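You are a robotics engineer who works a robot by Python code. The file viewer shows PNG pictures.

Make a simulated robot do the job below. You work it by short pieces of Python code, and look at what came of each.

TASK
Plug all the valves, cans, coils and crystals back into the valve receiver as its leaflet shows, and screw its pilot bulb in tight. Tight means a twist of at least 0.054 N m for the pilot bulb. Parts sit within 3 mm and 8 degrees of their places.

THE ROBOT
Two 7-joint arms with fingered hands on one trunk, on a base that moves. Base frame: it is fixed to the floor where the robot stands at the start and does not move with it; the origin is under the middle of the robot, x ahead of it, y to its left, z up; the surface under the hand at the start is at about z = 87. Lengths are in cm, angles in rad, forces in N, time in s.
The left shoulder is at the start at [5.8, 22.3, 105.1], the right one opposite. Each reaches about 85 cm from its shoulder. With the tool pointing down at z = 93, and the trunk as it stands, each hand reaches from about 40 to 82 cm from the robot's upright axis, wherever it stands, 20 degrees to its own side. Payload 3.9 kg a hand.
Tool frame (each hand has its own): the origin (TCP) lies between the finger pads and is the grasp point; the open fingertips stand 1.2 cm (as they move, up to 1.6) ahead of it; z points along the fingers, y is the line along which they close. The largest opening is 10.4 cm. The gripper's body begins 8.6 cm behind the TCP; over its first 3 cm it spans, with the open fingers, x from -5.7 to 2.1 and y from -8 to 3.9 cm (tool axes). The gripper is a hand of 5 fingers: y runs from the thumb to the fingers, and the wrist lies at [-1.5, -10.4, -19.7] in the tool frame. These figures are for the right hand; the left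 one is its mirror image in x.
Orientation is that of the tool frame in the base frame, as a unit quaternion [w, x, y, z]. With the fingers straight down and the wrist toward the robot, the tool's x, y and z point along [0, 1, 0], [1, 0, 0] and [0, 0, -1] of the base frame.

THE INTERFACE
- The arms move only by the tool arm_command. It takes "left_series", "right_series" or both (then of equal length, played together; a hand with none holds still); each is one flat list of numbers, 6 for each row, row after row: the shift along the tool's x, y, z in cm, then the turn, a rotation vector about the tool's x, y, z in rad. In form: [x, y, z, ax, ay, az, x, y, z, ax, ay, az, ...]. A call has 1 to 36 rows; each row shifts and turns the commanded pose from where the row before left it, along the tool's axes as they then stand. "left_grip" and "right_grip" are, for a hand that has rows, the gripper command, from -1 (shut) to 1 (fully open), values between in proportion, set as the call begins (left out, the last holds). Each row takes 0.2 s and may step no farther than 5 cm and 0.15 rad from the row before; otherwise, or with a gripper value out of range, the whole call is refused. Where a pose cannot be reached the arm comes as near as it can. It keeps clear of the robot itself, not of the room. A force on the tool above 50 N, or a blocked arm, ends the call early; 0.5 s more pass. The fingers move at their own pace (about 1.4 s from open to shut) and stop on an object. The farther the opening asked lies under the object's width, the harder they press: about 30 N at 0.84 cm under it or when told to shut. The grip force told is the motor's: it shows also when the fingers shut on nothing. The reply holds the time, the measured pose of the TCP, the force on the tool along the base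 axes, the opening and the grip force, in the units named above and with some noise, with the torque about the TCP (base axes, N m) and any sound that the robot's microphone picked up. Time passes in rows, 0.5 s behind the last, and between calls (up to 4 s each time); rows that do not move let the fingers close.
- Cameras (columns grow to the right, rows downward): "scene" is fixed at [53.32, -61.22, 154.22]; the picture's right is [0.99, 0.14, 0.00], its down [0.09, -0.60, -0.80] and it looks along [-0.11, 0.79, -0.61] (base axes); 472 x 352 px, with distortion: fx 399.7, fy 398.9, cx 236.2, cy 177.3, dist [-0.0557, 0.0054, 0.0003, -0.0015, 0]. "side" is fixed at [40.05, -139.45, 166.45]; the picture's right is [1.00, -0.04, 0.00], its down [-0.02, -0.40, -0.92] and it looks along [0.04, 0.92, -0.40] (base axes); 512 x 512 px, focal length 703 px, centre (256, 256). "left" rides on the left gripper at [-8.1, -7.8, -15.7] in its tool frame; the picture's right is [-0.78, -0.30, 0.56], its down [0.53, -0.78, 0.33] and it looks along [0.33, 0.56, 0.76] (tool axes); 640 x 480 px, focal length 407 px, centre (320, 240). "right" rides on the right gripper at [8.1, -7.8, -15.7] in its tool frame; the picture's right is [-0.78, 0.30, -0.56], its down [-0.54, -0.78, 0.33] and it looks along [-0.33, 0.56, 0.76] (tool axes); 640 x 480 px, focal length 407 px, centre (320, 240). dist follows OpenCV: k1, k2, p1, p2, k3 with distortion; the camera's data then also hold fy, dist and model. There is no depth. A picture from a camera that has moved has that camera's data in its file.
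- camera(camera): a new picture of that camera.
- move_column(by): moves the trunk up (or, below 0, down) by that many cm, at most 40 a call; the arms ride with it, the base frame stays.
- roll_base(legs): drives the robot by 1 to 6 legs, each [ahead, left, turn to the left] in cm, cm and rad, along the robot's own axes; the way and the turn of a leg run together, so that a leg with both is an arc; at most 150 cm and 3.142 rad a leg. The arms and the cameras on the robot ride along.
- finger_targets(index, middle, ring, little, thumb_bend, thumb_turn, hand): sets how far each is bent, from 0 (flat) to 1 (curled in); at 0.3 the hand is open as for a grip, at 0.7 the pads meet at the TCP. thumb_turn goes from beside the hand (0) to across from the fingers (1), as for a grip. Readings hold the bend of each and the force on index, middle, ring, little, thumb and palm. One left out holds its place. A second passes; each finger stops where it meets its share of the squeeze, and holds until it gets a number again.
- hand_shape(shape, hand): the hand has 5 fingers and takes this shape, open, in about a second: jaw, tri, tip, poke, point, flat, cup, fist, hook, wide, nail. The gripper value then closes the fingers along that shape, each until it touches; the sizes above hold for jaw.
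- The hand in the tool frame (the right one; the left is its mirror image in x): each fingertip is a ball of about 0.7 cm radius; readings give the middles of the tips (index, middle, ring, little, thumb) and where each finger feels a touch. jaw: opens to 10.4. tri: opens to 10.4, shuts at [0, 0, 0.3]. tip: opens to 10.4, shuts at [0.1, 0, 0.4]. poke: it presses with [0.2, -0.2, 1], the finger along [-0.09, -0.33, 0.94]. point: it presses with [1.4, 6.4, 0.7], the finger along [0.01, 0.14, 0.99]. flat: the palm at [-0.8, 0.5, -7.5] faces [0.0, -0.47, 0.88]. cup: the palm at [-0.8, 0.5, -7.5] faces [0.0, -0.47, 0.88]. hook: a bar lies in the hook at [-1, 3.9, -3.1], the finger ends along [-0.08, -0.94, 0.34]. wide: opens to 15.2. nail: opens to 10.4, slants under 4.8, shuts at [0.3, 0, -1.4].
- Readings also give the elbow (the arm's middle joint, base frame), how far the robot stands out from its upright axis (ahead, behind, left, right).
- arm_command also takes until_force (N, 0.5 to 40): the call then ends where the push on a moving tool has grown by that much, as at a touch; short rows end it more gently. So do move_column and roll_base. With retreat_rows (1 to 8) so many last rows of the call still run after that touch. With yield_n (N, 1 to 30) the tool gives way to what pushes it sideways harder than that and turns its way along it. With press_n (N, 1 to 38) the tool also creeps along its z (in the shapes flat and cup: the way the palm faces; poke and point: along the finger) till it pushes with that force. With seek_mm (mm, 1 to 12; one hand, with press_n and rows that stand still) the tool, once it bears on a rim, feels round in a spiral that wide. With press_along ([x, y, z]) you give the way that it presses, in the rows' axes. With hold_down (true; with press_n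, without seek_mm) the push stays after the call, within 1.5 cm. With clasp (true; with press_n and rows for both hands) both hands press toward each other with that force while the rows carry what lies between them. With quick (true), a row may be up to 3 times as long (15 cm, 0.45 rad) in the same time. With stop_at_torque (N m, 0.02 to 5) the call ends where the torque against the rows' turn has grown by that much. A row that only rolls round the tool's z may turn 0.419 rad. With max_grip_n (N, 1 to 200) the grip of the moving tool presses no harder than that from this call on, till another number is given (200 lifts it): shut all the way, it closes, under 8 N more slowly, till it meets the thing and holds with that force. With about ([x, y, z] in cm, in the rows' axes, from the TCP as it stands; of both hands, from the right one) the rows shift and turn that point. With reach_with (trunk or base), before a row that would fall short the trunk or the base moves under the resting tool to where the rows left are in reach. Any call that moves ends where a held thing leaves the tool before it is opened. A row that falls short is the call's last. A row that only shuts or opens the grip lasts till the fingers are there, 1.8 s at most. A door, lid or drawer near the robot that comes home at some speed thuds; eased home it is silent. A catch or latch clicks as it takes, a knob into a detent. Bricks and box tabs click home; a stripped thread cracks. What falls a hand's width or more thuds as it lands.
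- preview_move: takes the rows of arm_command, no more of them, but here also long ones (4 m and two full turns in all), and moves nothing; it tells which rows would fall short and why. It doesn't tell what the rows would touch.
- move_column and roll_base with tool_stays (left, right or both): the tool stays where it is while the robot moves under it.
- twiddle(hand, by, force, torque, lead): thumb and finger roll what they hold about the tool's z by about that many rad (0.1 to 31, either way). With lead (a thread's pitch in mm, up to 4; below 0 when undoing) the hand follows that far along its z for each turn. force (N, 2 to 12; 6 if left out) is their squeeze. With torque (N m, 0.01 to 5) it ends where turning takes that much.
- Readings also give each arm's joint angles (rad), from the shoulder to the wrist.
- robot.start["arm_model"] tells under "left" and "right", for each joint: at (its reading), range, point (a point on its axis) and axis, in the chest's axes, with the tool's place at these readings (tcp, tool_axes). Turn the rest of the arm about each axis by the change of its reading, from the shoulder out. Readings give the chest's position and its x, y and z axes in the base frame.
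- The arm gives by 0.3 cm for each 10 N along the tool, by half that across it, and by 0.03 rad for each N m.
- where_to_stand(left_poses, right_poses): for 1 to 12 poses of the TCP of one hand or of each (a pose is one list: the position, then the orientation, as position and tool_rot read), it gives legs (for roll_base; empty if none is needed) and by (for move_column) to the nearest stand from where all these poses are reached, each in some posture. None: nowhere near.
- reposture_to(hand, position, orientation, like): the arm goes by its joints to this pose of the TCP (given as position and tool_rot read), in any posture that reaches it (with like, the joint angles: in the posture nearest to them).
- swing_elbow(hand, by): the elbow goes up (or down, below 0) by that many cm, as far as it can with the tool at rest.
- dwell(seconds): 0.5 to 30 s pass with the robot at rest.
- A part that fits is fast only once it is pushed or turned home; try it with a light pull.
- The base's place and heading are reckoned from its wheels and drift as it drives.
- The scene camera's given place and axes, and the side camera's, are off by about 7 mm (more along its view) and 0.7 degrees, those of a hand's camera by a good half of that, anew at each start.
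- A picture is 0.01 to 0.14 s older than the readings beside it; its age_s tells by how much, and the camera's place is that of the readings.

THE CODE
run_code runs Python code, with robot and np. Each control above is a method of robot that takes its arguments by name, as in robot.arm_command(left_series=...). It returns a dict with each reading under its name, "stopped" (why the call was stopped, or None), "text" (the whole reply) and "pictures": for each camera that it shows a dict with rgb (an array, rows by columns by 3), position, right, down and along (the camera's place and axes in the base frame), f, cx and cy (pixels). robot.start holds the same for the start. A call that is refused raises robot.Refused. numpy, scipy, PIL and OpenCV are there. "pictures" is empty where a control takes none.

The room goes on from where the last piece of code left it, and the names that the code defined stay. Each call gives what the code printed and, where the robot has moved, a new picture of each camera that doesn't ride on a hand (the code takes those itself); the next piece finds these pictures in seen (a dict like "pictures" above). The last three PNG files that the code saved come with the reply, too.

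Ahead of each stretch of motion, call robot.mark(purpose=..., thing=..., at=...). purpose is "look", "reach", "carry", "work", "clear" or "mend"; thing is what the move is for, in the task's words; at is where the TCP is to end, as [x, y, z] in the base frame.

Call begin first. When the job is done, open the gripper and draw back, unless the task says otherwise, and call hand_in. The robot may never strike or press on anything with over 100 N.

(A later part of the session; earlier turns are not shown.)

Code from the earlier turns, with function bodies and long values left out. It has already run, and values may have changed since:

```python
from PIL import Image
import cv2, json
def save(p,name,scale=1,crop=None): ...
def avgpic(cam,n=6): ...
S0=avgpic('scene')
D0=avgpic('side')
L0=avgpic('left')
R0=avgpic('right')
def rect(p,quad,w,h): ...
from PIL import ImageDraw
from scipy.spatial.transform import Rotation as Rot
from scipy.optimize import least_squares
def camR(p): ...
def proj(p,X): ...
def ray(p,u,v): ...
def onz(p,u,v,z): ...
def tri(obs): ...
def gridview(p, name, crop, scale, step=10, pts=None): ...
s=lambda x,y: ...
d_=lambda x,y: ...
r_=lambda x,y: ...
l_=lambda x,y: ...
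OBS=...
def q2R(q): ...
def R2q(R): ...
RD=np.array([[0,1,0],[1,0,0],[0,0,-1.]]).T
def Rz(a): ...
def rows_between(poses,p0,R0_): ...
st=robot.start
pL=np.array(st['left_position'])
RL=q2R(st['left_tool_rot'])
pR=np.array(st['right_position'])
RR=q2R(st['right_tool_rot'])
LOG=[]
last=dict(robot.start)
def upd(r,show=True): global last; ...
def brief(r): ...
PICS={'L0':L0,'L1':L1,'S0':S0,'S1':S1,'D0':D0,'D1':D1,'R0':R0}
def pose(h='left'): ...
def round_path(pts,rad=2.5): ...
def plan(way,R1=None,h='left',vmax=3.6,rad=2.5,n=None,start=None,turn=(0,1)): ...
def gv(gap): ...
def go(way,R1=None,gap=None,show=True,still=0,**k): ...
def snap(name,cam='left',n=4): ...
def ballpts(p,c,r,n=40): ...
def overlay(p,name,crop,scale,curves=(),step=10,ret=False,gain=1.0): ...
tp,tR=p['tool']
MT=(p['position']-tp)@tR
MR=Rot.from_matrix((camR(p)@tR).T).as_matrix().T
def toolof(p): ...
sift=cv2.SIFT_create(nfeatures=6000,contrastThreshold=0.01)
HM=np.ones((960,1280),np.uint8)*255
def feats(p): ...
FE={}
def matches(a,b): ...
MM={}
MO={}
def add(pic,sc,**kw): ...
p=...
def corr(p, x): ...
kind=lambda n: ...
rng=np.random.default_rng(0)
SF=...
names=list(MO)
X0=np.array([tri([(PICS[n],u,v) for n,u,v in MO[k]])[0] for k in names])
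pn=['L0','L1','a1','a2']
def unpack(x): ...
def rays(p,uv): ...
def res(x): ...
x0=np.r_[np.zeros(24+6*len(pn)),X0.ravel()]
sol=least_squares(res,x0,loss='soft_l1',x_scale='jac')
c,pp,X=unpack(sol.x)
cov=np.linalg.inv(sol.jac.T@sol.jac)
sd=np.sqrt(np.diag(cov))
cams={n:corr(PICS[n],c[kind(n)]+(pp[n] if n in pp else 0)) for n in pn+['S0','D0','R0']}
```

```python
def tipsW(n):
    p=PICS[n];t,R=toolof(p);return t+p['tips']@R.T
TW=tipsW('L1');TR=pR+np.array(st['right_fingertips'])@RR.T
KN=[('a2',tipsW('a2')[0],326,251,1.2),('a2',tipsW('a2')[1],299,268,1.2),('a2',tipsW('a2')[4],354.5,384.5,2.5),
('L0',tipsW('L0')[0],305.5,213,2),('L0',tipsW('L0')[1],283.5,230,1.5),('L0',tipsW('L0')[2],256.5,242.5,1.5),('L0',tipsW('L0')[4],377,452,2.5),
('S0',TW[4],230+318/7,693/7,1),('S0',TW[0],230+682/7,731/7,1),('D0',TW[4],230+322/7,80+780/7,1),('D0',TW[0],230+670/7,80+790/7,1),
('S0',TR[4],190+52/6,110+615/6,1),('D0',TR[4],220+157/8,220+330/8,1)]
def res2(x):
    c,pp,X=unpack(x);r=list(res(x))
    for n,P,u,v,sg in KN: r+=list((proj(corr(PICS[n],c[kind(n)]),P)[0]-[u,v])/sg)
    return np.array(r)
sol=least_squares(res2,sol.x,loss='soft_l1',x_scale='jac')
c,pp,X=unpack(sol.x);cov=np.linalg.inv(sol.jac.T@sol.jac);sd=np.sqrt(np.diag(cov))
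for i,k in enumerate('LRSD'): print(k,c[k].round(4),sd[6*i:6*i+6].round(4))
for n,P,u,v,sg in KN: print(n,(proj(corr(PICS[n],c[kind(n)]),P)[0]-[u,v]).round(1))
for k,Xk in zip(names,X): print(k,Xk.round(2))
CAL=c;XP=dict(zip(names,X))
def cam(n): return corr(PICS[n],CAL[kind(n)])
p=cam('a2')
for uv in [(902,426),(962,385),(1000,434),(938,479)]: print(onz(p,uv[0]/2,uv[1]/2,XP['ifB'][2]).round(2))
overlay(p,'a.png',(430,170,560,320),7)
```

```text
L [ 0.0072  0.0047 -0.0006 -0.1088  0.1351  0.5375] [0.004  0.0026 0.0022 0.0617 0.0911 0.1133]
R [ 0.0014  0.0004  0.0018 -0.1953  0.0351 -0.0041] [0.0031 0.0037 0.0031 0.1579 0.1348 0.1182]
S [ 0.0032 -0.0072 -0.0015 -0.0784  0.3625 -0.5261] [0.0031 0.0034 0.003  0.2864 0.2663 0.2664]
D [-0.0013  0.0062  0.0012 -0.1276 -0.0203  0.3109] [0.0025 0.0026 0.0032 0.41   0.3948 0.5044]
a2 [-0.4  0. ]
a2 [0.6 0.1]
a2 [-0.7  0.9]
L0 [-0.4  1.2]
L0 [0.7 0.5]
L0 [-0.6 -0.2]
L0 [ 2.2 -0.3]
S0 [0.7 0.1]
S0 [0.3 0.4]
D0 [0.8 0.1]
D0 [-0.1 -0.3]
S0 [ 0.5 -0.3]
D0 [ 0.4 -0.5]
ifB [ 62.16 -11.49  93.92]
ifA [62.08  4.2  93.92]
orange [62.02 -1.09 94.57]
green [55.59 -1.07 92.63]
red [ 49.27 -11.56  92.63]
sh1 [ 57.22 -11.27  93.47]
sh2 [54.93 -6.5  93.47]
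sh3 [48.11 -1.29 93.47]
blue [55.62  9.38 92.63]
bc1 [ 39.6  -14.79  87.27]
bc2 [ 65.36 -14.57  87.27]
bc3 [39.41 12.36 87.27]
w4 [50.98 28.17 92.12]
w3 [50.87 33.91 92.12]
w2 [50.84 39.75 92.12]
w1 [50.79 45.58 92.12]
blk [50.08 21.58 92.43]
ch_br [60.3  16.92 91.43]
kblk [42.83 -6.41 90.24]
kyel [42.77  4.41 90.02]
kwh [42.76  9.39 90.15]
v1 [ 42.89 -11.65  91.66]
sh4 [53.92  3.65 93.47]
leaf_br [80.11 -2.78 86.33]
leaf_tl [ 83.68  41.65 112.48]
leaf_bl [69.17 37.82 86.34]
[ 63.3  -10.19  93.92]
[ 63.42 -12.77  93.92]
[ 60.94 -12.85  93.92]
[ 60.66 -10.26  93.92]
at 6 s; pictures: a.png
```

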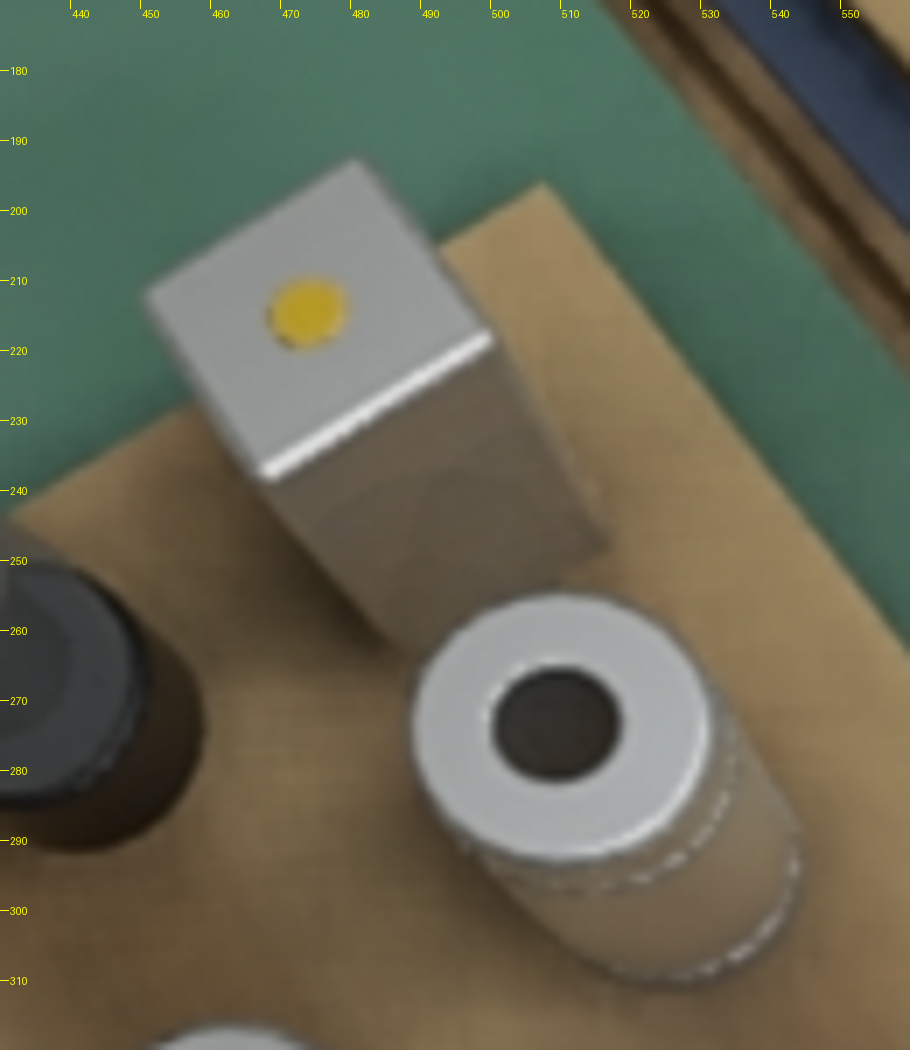

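```python
def cur():
    p=robot.camera(camera='left')['pictures']['left'];return toolof(p)
def pose(h='left'):
    if h=='left': return cur()
    return np.array(last[h+'_position'],float),q2R(last[h+'_tool_rot'])
RB=Rz(0.008)@RD
print(cur()[0])
r=go([(61.5,-10.8,100),(62.2,-11.55,96.0)],RB,gap=3.4,rad=4)
print(r['left_fingertips'],cur()[0])
p=snap('a3');S=snap('S_a3','scene');D=snap('D_a3','side')
def rectpts(c,a,b,yaw=0,n=12):
    k=np.array([[1,1],[1,-1],[-1,-1],[-1,1],[1,1]])*[a/2,b/2];P=np.concatenate([np.linspace(k[i],k[i+1],n,endpoint=False) for i in range(4)])
    return np.c_[P,np.zeros(len(P))]@Rz(yaw).T+c
def circ(c,r,n=48):
    t=np.linspace(0,2*np.pi,n,endpoint=False);return np.array(c)+r*np.c_[np.cos(t),np.sin(t),0*t]
q=cam('a3')
overlay(q,'a.png',(250,200,520,480),4,[ballpts(q,c_,0.7) for c_ in tipsW('a3')[[0,1,4]]]+[rectpts([62.16,-11.49,93.85],2.6,2.6,0.008),circ(XP['sh1'],1.25)],step=20)
overlay(cam('D_a3'),'d.png',(290,260,380,370),9)
```

```text
[ 54.98043107  -4.16777163 106.9957392 ]
t 8.2 pos [62.31, -11.87, 95.95] rot [-0.001  0.001  0.003] F [0.9, -0.2, -0.4] M [-0.05, 0.0, -0.02] gap 3.35 grip 0.0 ff [0.1, 0.1, 0.0, 0.0, 0.0, 0.1] stop None
   extra {"left joints allow a turn about the tool's z of": [1.396, -0.524]}
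[[-0.8, 2.36, 0.36], [0.79, 2.43, 0.27], [2.54, -0.64, -5.65], [3.68, -0.91, -6.19], [0.05, -2.47, 0.3]] [ 62.2224076  -11.72867571  95.93185914]
at 8 s; pictures: scene, side, a.png, d.png
```

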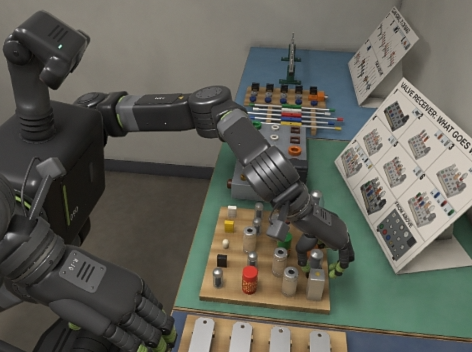

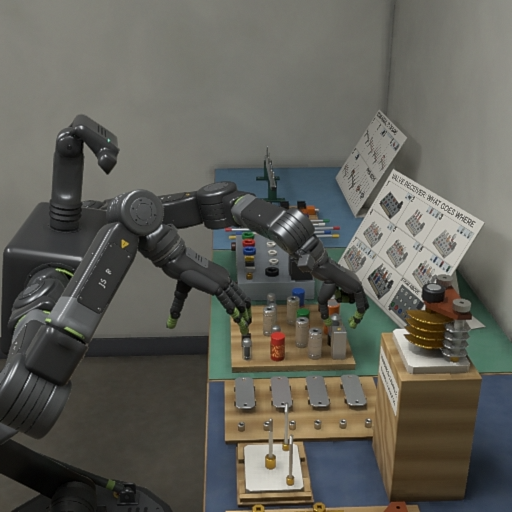

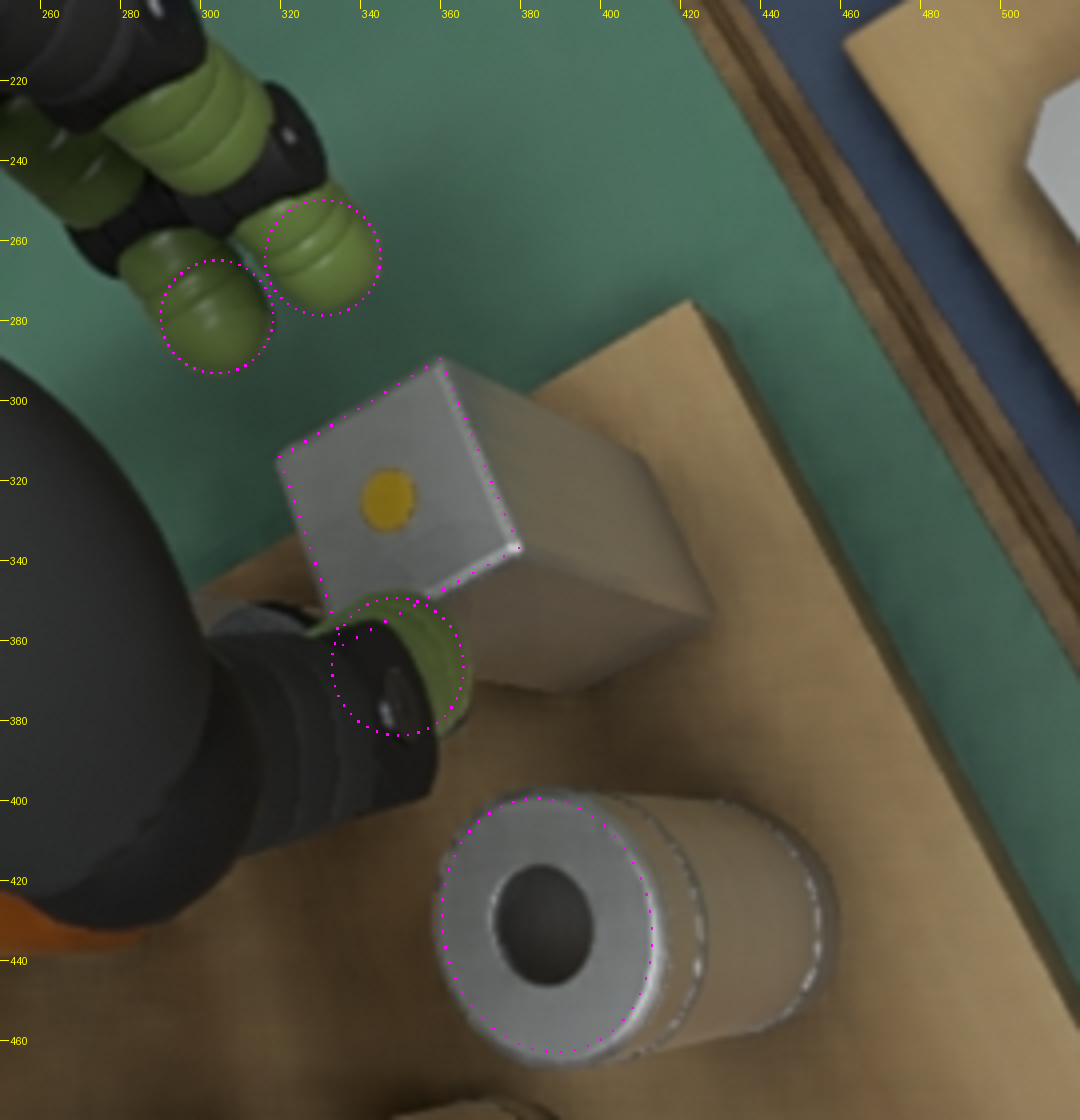

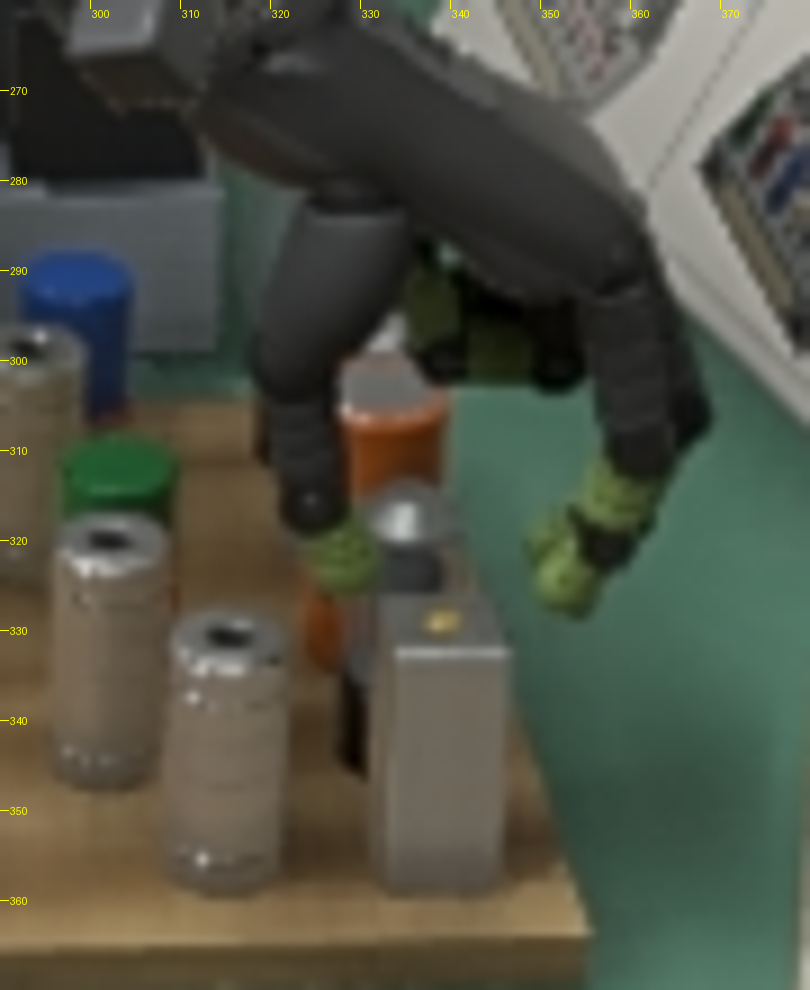

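```python
robot.mark(purpose='reach',thing='can',at=[62.25,-11.5,93.35])
r=go([(62.25,-11.52,94.8),(62.25,-11.5,93.35)],RB,n=4,rad=0.5)
print(cur()[0])
def grip(n,show=True):
    r=upd(robot.arm_command(left_series=[0.]*6,left_grip=-1,max_grip_n=n),show)
    if show: print('tips',r['left_fingertips'],cur()[0].round(2))
    return r
r=grip(20);print(r['text'])
p=snap('a4');D=snap('D_a4','side');q=cam('a4')
overlay(q,'a.png',(250,200,520,480),4,[ballpts(q,c_,0.7) for c_ in tipsW('a4')[[0,1,4]]]+[rectpts([62.16,-11.49,93.85],2.6,2.6,0.008),circ(XP['sh1'],1.25)],step=20)
overlay(cam('D_a4'),'d.png',(290,260,380,370),9)
```

```text
t 9.6 pos [62.33, -11.5, 93.5] rot [0.    0.    0.008] F [-0.8, -0.8, -0.8] M [0.02, 0.02, 0.01] gap 3.35 grip 0.2 ff [0.0, 0.0, 0.0, 0.0, 0.1, 0.1] stop None
   extra {"left joints allow a turn about the tool's z of": [1.571, -0.524]}
[ 62.32794273 -11.68462509  93.35405663]
t 10.5 pos [62.34, -11.5, 93.49] rot [0.    0.003 0.008] F [0.4, -0.5, -0.6] M [-0.04, 0.01, 0.01] gap 2.41 grip 20.0 ff [2.1, 1.2, 0.0, 0.0, 3.5, 0.0] stop None
   extra {'left_mean force': [-0.18, 0.08, 0.14], 'left_touch': [[-0.88, 1.28, 0.34], [0.89, 1.3, 0.35], None, None, [-0.1, -1.57, 0.28]], 'right_mean force': [-0.01, 0.04, -0.16], "left joints allow a turn about the tool's z of": [1.571, -0.524]}
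tips [[-0.93, 1.78, 0.39], [0.84, 1.88, 0.32], [2.54, -0.64, -5.65], [3.62, -0.81, -6.19], [-0.06, -2.04, 0.29]] [ 62.33 -11.68  93.35]
clock: 10.5
left_position: [62.34, -11.5, 93.49]
left_tool_rot: [-0.001, 0.704, 0.71, -0.001]
left_wrist_force: [0.4, -0.5, -0.6]
left_mean force: [-0.18, 0.08, 0.14]
left_moment: [-0.04, 0.01, 0.01]
left_finger_gap: 2.41
left_grasp_force: 20.0
left_shape: tri
left_bend: [0.61, 0.61, 0.95, 0.96, 0.6, 1.0]
left_finger forces: [2.1, 1.2, 0.0, 0.0, 3.5, 0.0]
left_fingertips: [[-0.93, 1.78, 0.39], [0.84, 1.88, 0.32], [2.54, -0.64, -5.65], [3.62, -0.81, -6.19], [-0.06, -2.04, 0.29]]
left_touch: [[-0.88, 1.28, 0.34], [0.89, 1.3, 0.35], -, -, [-0.1, -1.57, 0.28]]
left_joint angles: [1.897, -0.106, -1.552, 1.035, 1.115, -1.395, 1.187]
left_elbow: [37.77, 17.05, 110.61]
right_position: [35.82, -36.95, 110.03]
right_tool_rot: [-0.002, 0.708, 0.706, 0.001]
right_wrist_force: [0.0, -0.2, 0.8]
right_mean force: [-0.01, 0.04, -0.16]
right_moment: [0.04, 0.0, 0.01]
right_finger_gap: 10.38
right_grasp_force: 0.0
right_shape: jaw
right_bend: [0.3, 0.3, 0.3, 0.3, 0.3, 0.97]
right_finger forces: [0.1, 0.0, 0.1, 0.0, 0.0, 0.0]
right_fingertips: [[0.59, 5.88, 0.29], [-1.13, 5.92, 0.33], [-2.79, 5.98, 0.06], [-4.33, 5.64, -1.89], [0.0, -5.9, 0.19]]
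right_joint angles: [2.217, 1.433, -1.114, 2.086, 1.698, -1.838, 0.663]
right_elbow: [10.75, -54.73, 108.84]
left joints allow a turn about the tool's z of: [1.571, -0.524]
trunk travel left (down, up): [-17.5, 21.6]
robot x, y, heading: [0.04, -0.21, -0.001]
stands out: [68.1, 42.3, 28.1, 61.7]
chest position: [1.91, -0.3, 105.85]
chest axes: [[0.9863, 0.0004, -0.1652], [0.0, 1.0, 0.0025], [0.1652, -0.0024, 0.9863]]
at 11 s; pictures: scene, side, a.png, d.png
```

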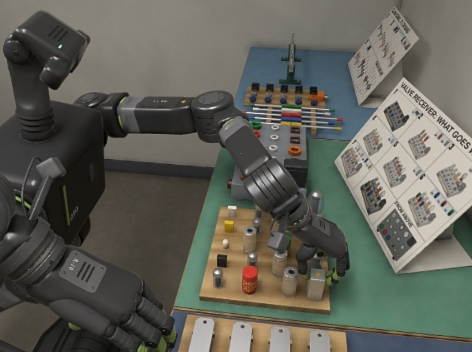

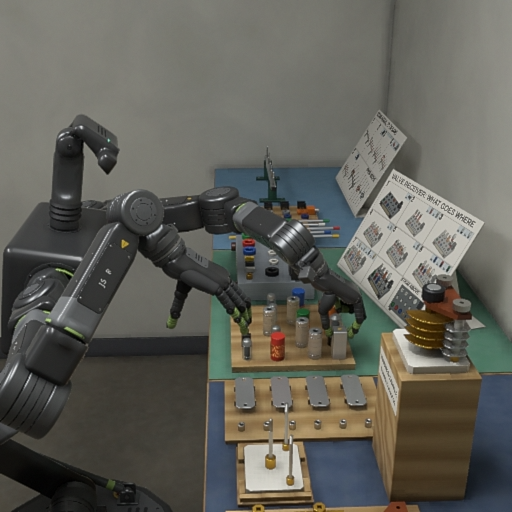

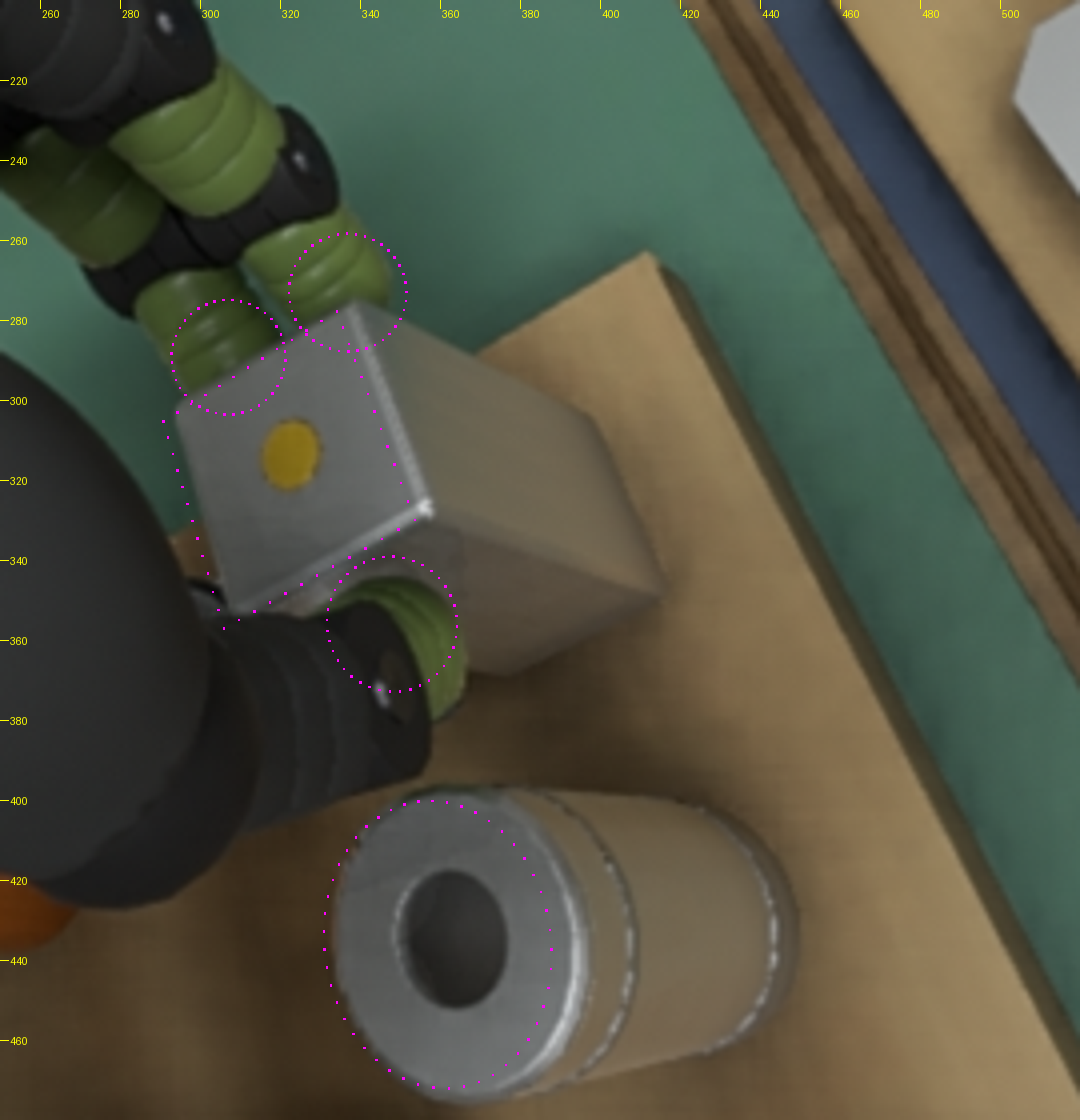

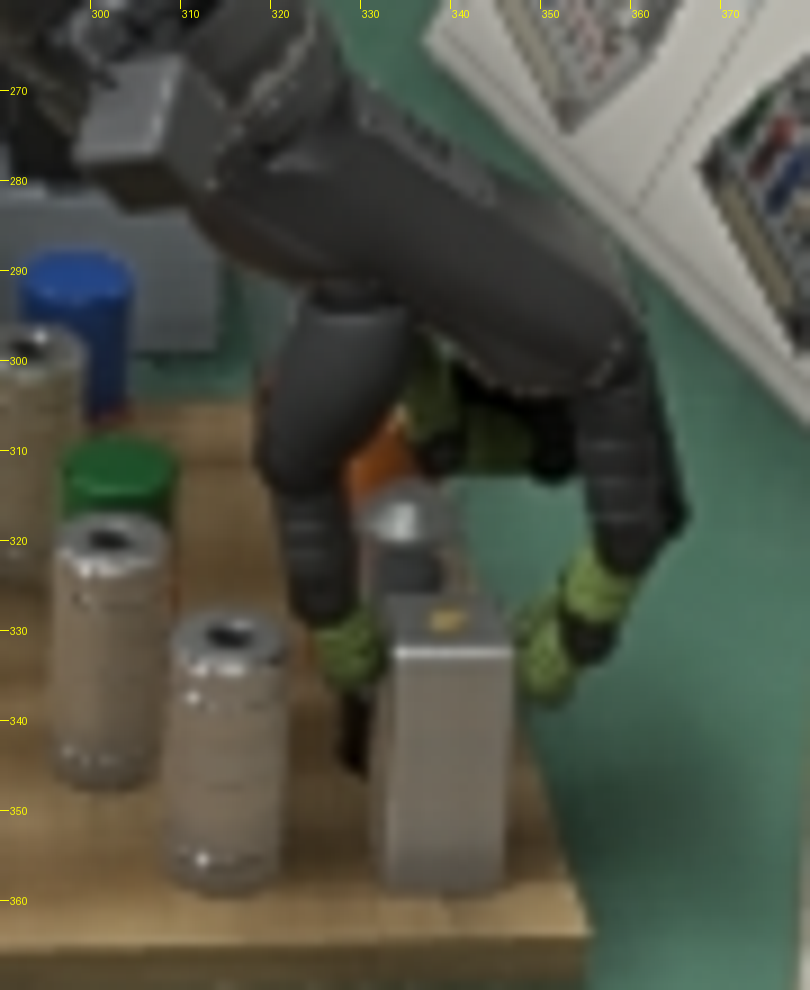

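```python
for k in ('L1','a1','a2','a3','a4'):
    t,R=toolof(PICS[k]);print(k,t.round(3),Rot.from_matrix(R@RD.T).as_rotvec().round(4),PICS[k]['position'],PICS[k]['age_s'])
for r in LOG: print(r['clock'],r['left_position'],r['left_tool_rot'],Rot.from_matrix(q2R(r['left_tool_rot'])@RD.T).as_rotvec().round(4),r['chest position'],r['chest axes'])
r=robot.camera(camera='left');print(r.keys());t,R=toolof(r['pictures']['left']);print(t,Rot.from_matrix(R@RD.T).as_rotvec().round(4))
```

```text
L1 [ 56.974  22.195 113.174] [0.0015 0.0023 0.0004] [ 49.32  14.08 128.94] 0.12
a1 [ 53.794   9.419 111.162] [0.0018 0.0028 0.0017] [ 46.16   1.29 126.93] 0.119
a2 [ 54.98   -4.168 106.996] [-0.0001 -0.0022  0.002 ] [ 47.27 -12.27 122.74] 0.111
a3 [ 62.222 -11.729  95.932] [-0.0024 -0.0003  0.0054] [ 54.57 -19.82 111.71] 0.097
a4 [ 62.332 -11.683  93.352] [0.0005 0.0015 0.0107] [ 54.75 -19.86 109.12] 0.107
0.9 [56.97, 22.19, 113.18] [-0.001, 0.707, 0.707, 0.0] [0.0014 0.0014 0.    ] [2.12, -0.01, 105.59] [[0.9856, 0.0, -0.1688], [0.0, 1.0, 0.0], [0.1688, 0.0, 0.9856]]
4.2 [53.84, 9.26, 111.11] [-0.001, 0.707, 0.707, 0.0] [0.0014 0.0014 0.    ] [1.82, -0.07, 105.88] [[0.9863, 0.0002, -0.1648], [0.0, 1.0, 0.0012], [0.1648, -0.0012, 0.9863]]
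6.2 [55.01, -4.17, 107.01] [0.001, 0.707, 0.707, -0.001] [-0.0028  0.      0.    ] [1.97, -0.19, 105.58] [[0.9856, 0.0004, -0.1689], [0.0, 1.0, 0.002], [0.1689, -0.002, 0.9856]]
8.2 [62.31, -11.87, 95.95] [0.0, 0.706, 0.708, -0.001] [-0.0014  0.0014  0.0028] [1.9, -0.29, 105.85] [[0.9863, 0.0004, -0.1651], [0.0, 1.0, 0.0024], [0.1651, -0.0023, 0.9863]]
9.6 [62.33, -11.5, 93.5] [0.0, 0.704, 0.71, 0.0] [0.     0.     0.0085] [1.9, -0.3, 105.85] [[0.9863, 0.0004, -0.1651], [0.0, 1.0, 0.0024], [0.1651, -0.0024, 0.9863]]
10.5 [62.34, -11.5, 93.49] [-0.001, 0.704, 0.71, -0.001] [0.     0.0028 0.0085] [1.91, -0.3, 105.85] [[0.9863, 0.0004, -0.1652], [0.0, 1.0, 0.0025], [0.1652, -0.0024, 0.9863]]
dict_keys(['stopped', 'text', 'taken', 'pictures'])
[ 62.33157409 -11.68327605  93.35169256] [0.0005 0.0015 0.0107]
at 11 s; pictures: none, as the robot has not moved
```

```python
add('a3',1,ifB=(347.0,324.75),sh1=(385.75,431.25),bc2=(422.5,275))
add('a4',1,sh1=(363.25,434.75),bc2=(412.75,262.75))
for n,extra in (('a3',[]),('a4',[('ifB',322.75,313.5)])):
    q=cam(n)
    for k,u,v in [(k,u,v) for k in MO for m,u,v in MO[k] if m==n]+extra: print(n,k,(np.array([u,v])-proj(q,XP[k])[0]).round(1),np.linalg.norm(XP[k]-q['position']).round(1))
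for a,b in (('a2','a3'),('a2','a4'),('a3','a4'),('a1','a2')):
    m=matches(a,b);print(a,b,len(m))
# leaflet features triangulated from a1,a2 then looked up in a3,a4
def track(n):
    out=[]
    m12={tuple(B):A for A,B,X in MM['a1','a2']}
    for A,B,X in matches('a2',n):
        if tuple(A) in m12:
            X,e=tri([(cam('a1'),*m12[tuple(A)]),(cam('a2'),*A)]);out.append(B-proj(cam(n),X)[0])
    return np.array(out)
for n in('a3','a4'):
    o=track(n);print(n,len(o),np.median(o,0),o.std(0))
AM=robot.start['arm_model']['left']
def fk(r):
    R=np.eye(3);t=np.zeros(3)
    for a0,a,pt,ax in zip(AM['at'],r['left_joint angles'],AM['point'],AM['axis']):
        Ri=Rot.from_rotvec(np.array(ax)/np.linalg.norm(ax)*(a-a0)).as_matrix();pt=np.array(pt)
        t=t+R@(pt-Ri@pt);R=R@Ri
    C=np.array(r['chest axes']).T
    return np.array(r['chest position'])+C@(R@np.array(AM['tcp'])+t)
for r in LOG: print(r['left_position'],(fk(r)-r['left_position']).round(2),r['left_joint angles'])
save(PICS['a3'],'a.png',1.5);save(PICS['a4'],'b.png',1.5)
```

```text
a3 ifB [-0.4 -0.1] 20.5
a3 sh1 [-0.   0.8] 19.8
a3 bc2 [-0.4 -0.1] 26.7
a4 sh1 [ 4.9 -0.3] 17.5
a4 bc2 [ 4.1 -1.6] 24.3
a4 ifB [ 3.3 -3.2] 18.3
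a2 a3 95
a2 a4 75
a3 a4 229
a1 a2 342
a3 42 [-1.14989435  1.22858222] [0.41614631 0.48131149]
a4 32 [ 1.08697316 -0.91332823] [0.47062011 0.39550471]
[56.97, 22.19, 113.18] [-0.25  0.03  0.08] [1.826, 0.538, -0.705, 1.482, 0.99, -2.014, 0.599]
[53.84, 9.26, 111.11] [-0.33  0.05  0.22] [2.065, 0.466, -1.185, 1.593, 1.288, -1.808, 1.038]
[55.01, -4.17, 107.01] [-0.33  0.02  0.23] [2.093, 0.143, -1.34, 1.403, 1.251, -1.696, 1.208]
[62.31, -11.87, 95.95] [-0.31  0.06  0.17] [1.939, -0.119, -1.532, 1.007, 1.148, -1.414, 1.155]
[62.33, -11.5, 93.5] [-0.18 -0.01  0.1 ] [1.897, -0.106, -1.552, 1.035, 1.115, -1.395, 1.187]
[62.34, -11.5, 93.49] [-0.18 -0.01  0.1 ] [1.897, -0.106, -1.552, 1.035, 1.115, -1.395, 1.187]
at 11 s; pictures: a.png, b.png
```

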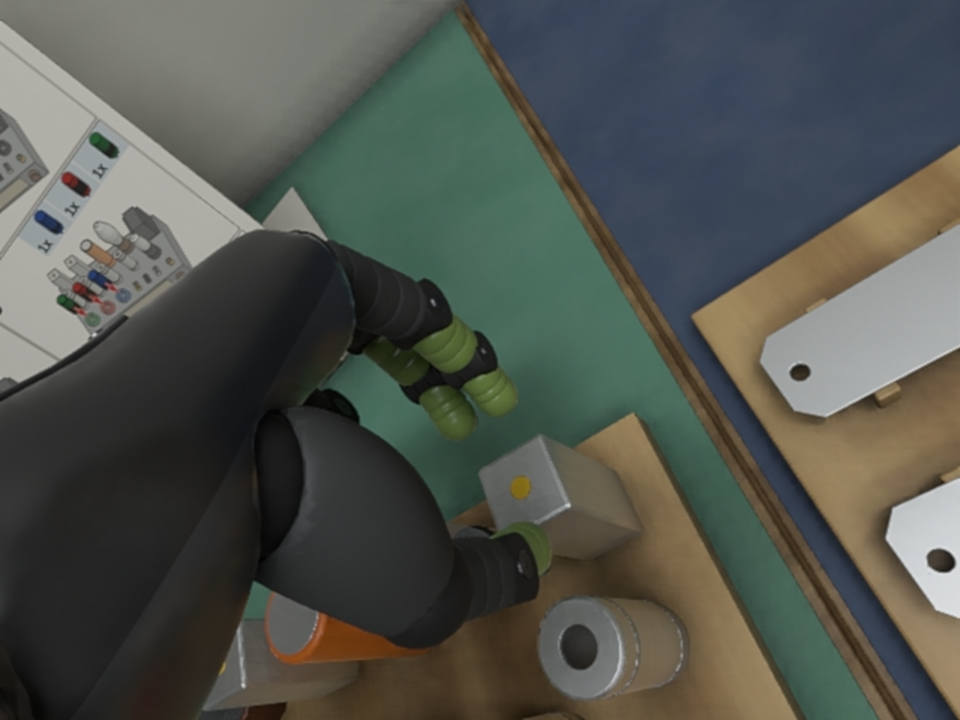

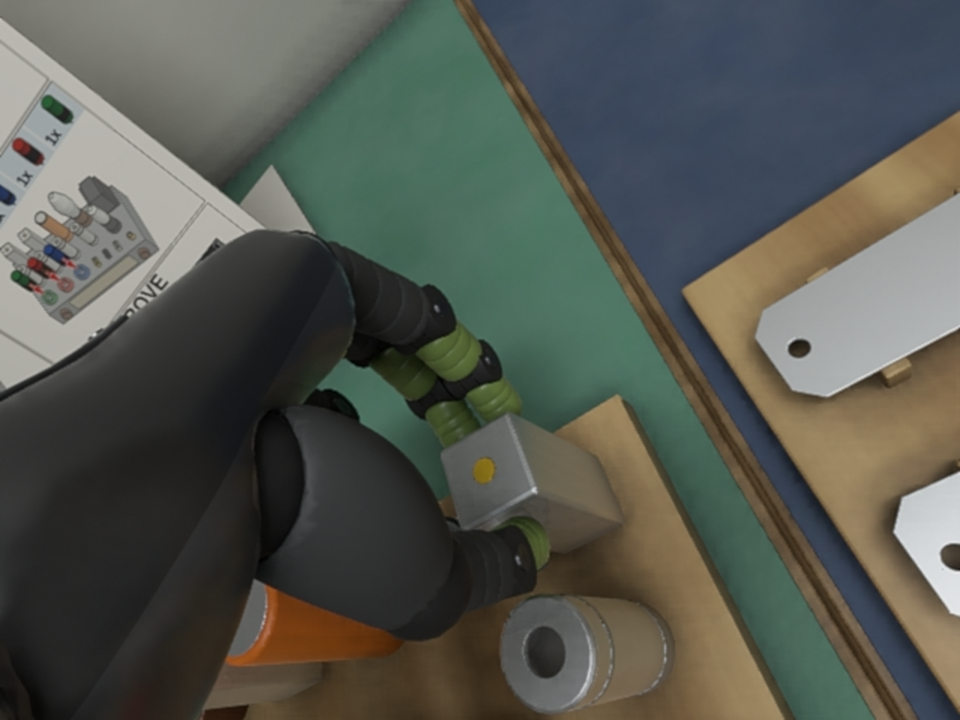

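```python
S=cam('S0');Dc=cam('D0');Lc=cam('L0');A1=cam('a1');A2=cam('a2')
ss=lambda x,y:(S,190+x/6,110+y/6)
dd=lambda x,y:(Dc,220+x/8,220+y/8)
for k,o in {'sq1':[ss(632,113),(Lc,190+306/4,170+1145/4),(A1,333/2,934/2)],
 'sq2':[ss(630,174),(A1,402/2,897/2)],
 'or':[ss(629,236),(A1,476/2,861/2)],
 'rect_top':[ss(762,492),dd(850,425),(Lc,1141/2,413/2),(A1,779/2,513/2)],
 'blkv_top':[ss(762,850),dd(925,760),(A1,1161/2,317/2),(A2,820/2,498/2)],
 'trafo':[ss(707,312),(Lc,962/2,586/2)],
 }.items():
    X,e=tri(o);print(k,X.round(2),e)
print(onz(Lc,828/2,764/2,92.4))
overlay(Lc,'a.png',(230,280,640,480),3,step=20)
```

```text
sq1 [56.9  45.12 92.27] [array([-0.1, -0.1]), array([-0.5,  0. ]), array([ 0.7, -0.4])]
sq2 [56.98 39.64 91.99] [array([ 0.1, -0.1]), array([0.2, 0.1])]
or [56.95 33.98 91.95] [array([-0.3,  0.2]), array([-0.7, -0.6])]
rect_top [62.06  9.31 97.15] [array([ 0. , -0.2]), array([ 0.3, -0.2]), array([-0.9,  1.1]), array([ 1.8, -0.1])]
blkv_top [62.12 -6.28 94.43] [array([ 0.2, -0. ]), array([ 0.2, -0.2]), array([-0.1, -0.3]), array([1. , 1.1])]
trafo [59.41 17.48 99.27] [array([-1.6,  0.4]), array([-3.9, -4.5])]
[57.07181467 26.97942905 92.4       ]
at 11 s; pictures: a.png
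```

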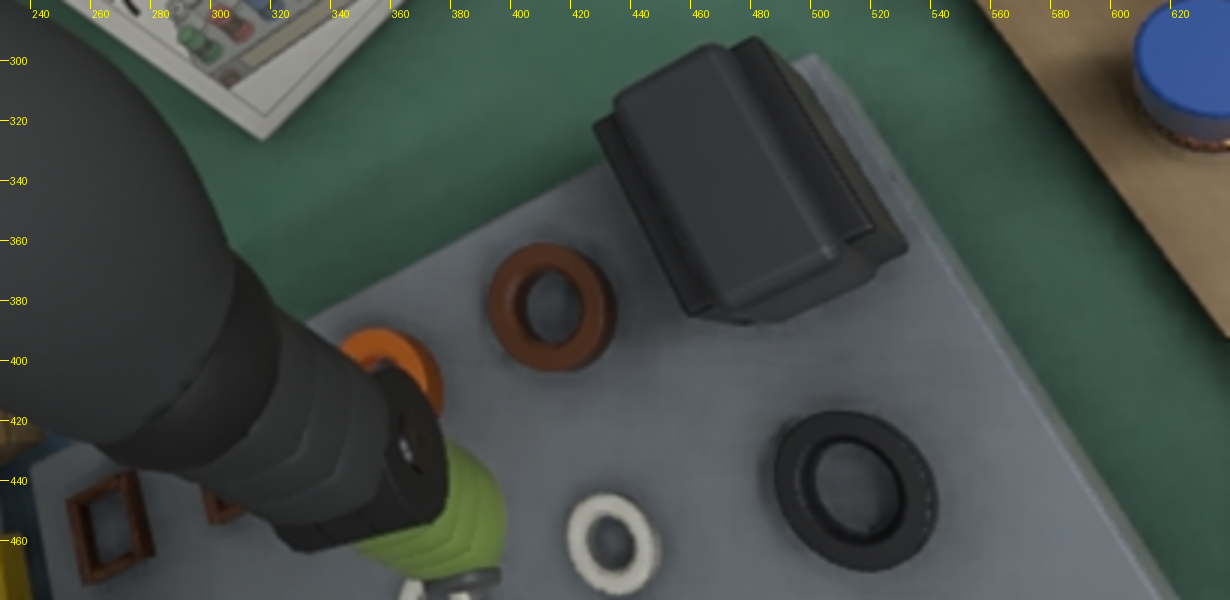

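```python
MT=np.array([-8.1,-7.75,-15.73])
def pose(h='left'): return np.array(last[h+'_position'],float),q2R(last[h+'_tool_rot'])
def snap(name,cam='left',n=4):
    p=avgpic(cam,n);p['tool']=pose();p['tips']=np.array(last['left_fingertips']);p['rd']=dict(last);PICS[name]=p;return p
robot.mark(purpose='carry',thing='can',at=[57,45.3,98])
p0,_=pose()
r=go([p0+[0,0,4.5]],RB,n=6)
print(r['left_fingertips'],r.get('left_touch'),cur()[0].round(2))
p=snap('a5');D=snap('D_a5','side');S=snap('S_a5','scene')
overlay(cam('a5'),'a.png',(250,200,520,480),4,step=20)
overlay(cam('D_a5'),'d.png',(290,260,380,370),9)
overlay(cam('S_a5'),'s.png',(280,220,360,320),9)
```

```text
t 12.1 pos [62.31, -11.45, 97.9] rot [0.    0.003 0.008] F [0.2, 0.4, -0.5] M [0.0, -0.02, 0.01] gap 2.14 grip 19.5 ff [10.5, 8.7, 0.0, 0.0, 19.3, 0.0] stop None
   extra {'left_touch': [[-0.93, 1.42, 0.41], [0.9, 1.48, 0.33], None, None, [-0.04, -1.48, 0.29]], "left joints allow a turn about the tool's z of": [1.396, -0.524]}
[[-0.93, 1.78, 0.39], [0.91, 1.8, 0.34], [2.55, -0.4, -6.51], [3.71, -0.64, -6.94], [-0.05, -1.96, 0.38]] [[-0.93, 1.42, 0.41], [0.9, 1.48, 0.33], None, None, [-0.04, -1.48, 0.29]] [ 62.22 -11.58  98.03]
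at 12 s; pictures: scene, side, a.png, d.png, s.png
```

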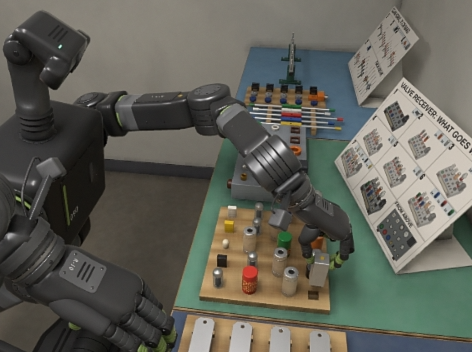

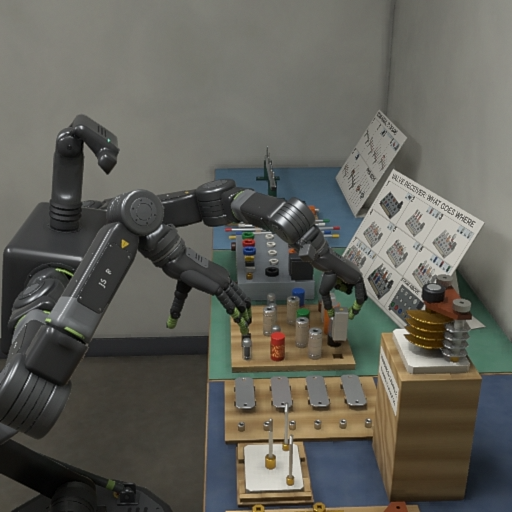

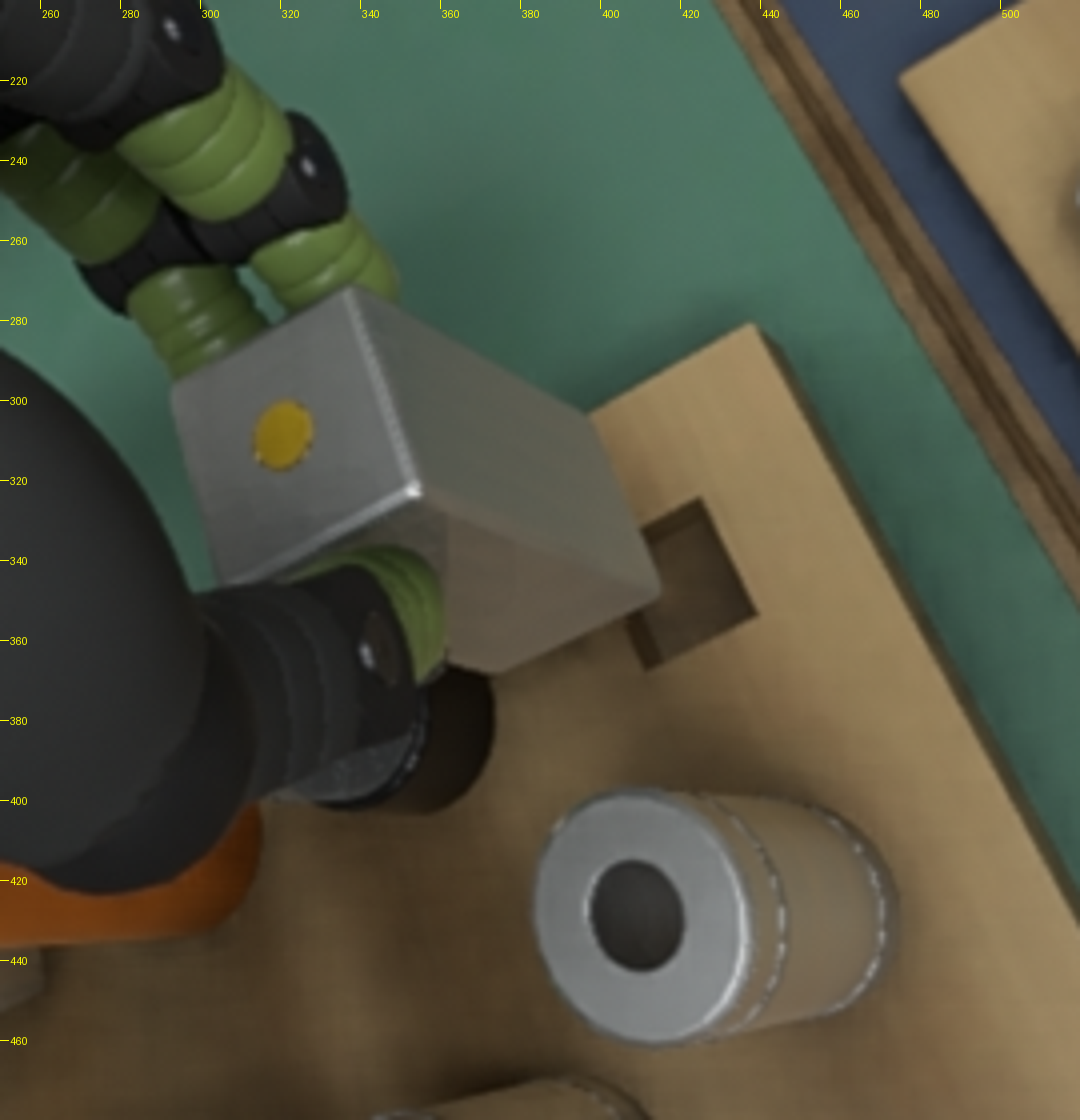

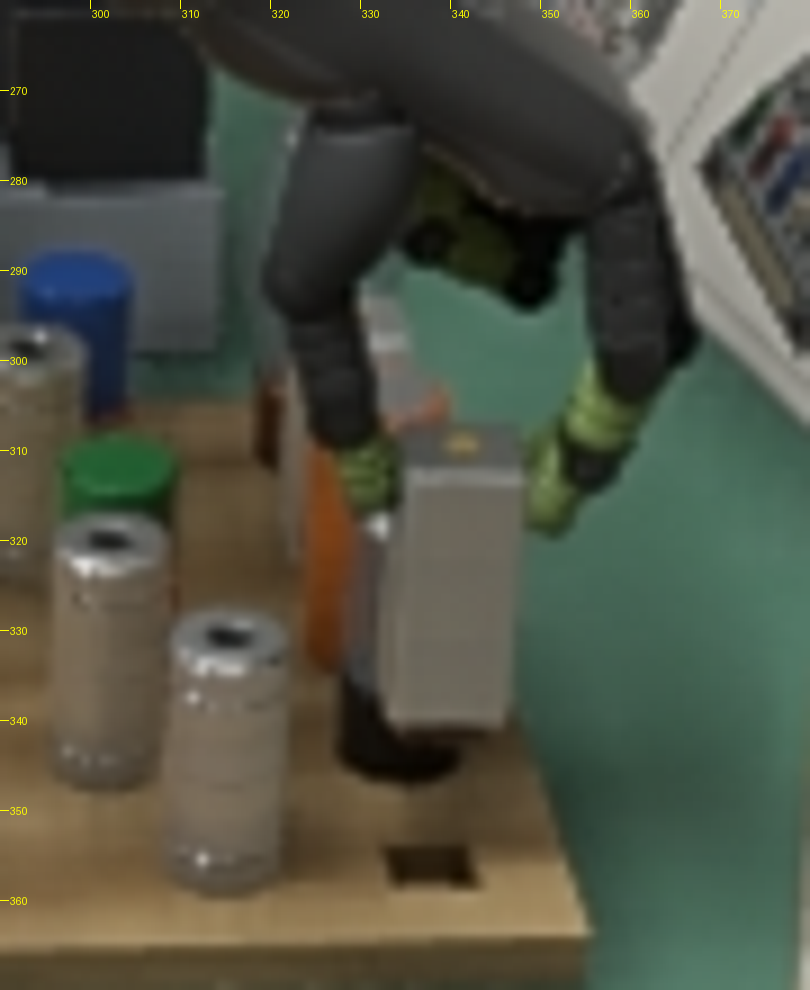

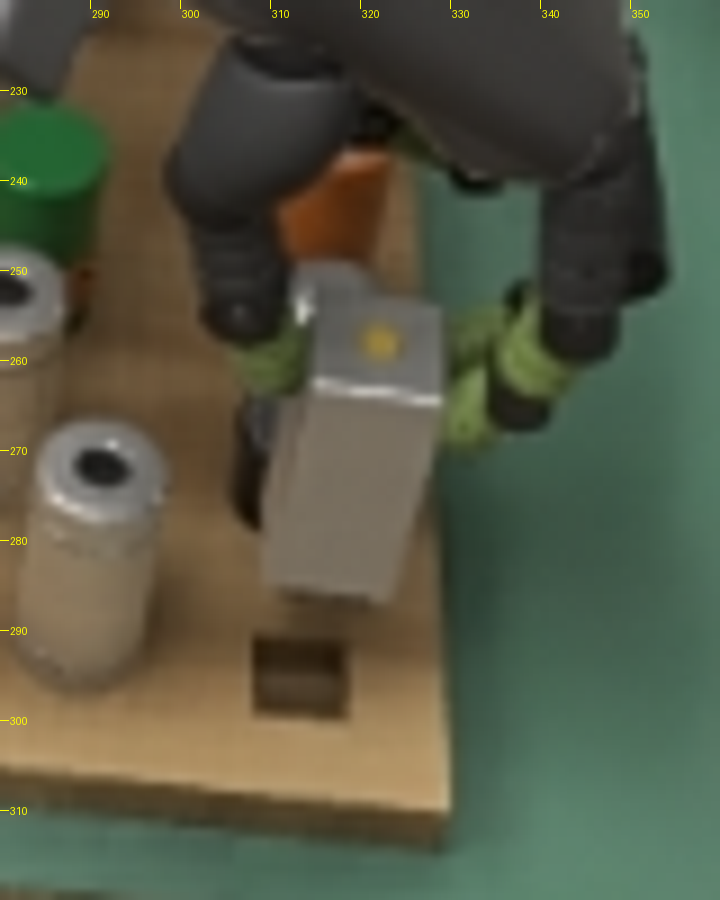

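```python
robot.mark(purpose='carry',thing='can',at=[57,45.3,98.3])
r=go([(62,-10.5,105.5),(57.5,25,105.5)],RB,rad=5,still=1);print(cur()[0].round(2))
p=snap('a6');save(p,'a.png',2)
r=go([(57,38,104)],RB,still=1);print(cur()[0].round(2))
p=snap('a7');save(p,'b.png',2)
```

```text
t 15.2 pos [57.55, 25.16, 105.45] rot [-0.001  0.001  0.008] F [-0.2, 0.4, -0.6] M [-0.01, -0.01, 0.03] gap 2.12 grip 20.3 ff [10.4, 8.7, 0.1, 0.1, 19.2, 0.0] stop None
   extra {'left_touch': [[-0.92, 1.31, 0.44], [0.96, 1.35, 0.28], None, None, [0.04, -1.42, 0.23]], "left joints allow a turn about the tool's z of": [1.92, -1.92]}
[ 57.54  25.17 105.35]
t 17.5 pos [57.03, 37.92, 104.19] rot [ 0.001 -0.007  0.007] F [1.1, 0.0, -1.2] M [-0.01, -0.01, -0.02] gap 2.15 grip 20.1 ff [11.3, 8.5, 0.0, 0.0, 19.7, 0.0] stop None
   extra {'left_touch': [[-0.79, 1.19, 0.35], [0.91, 1.48, 0.28], None, None, [0.02, -1.39, 0.32]], "left joints allow a turn about the tool's z of": [1.571, -2.094]}
[ 57.05  37.88 104.23]
at 17 s; pictures: scene, side, a.png, b.png
```

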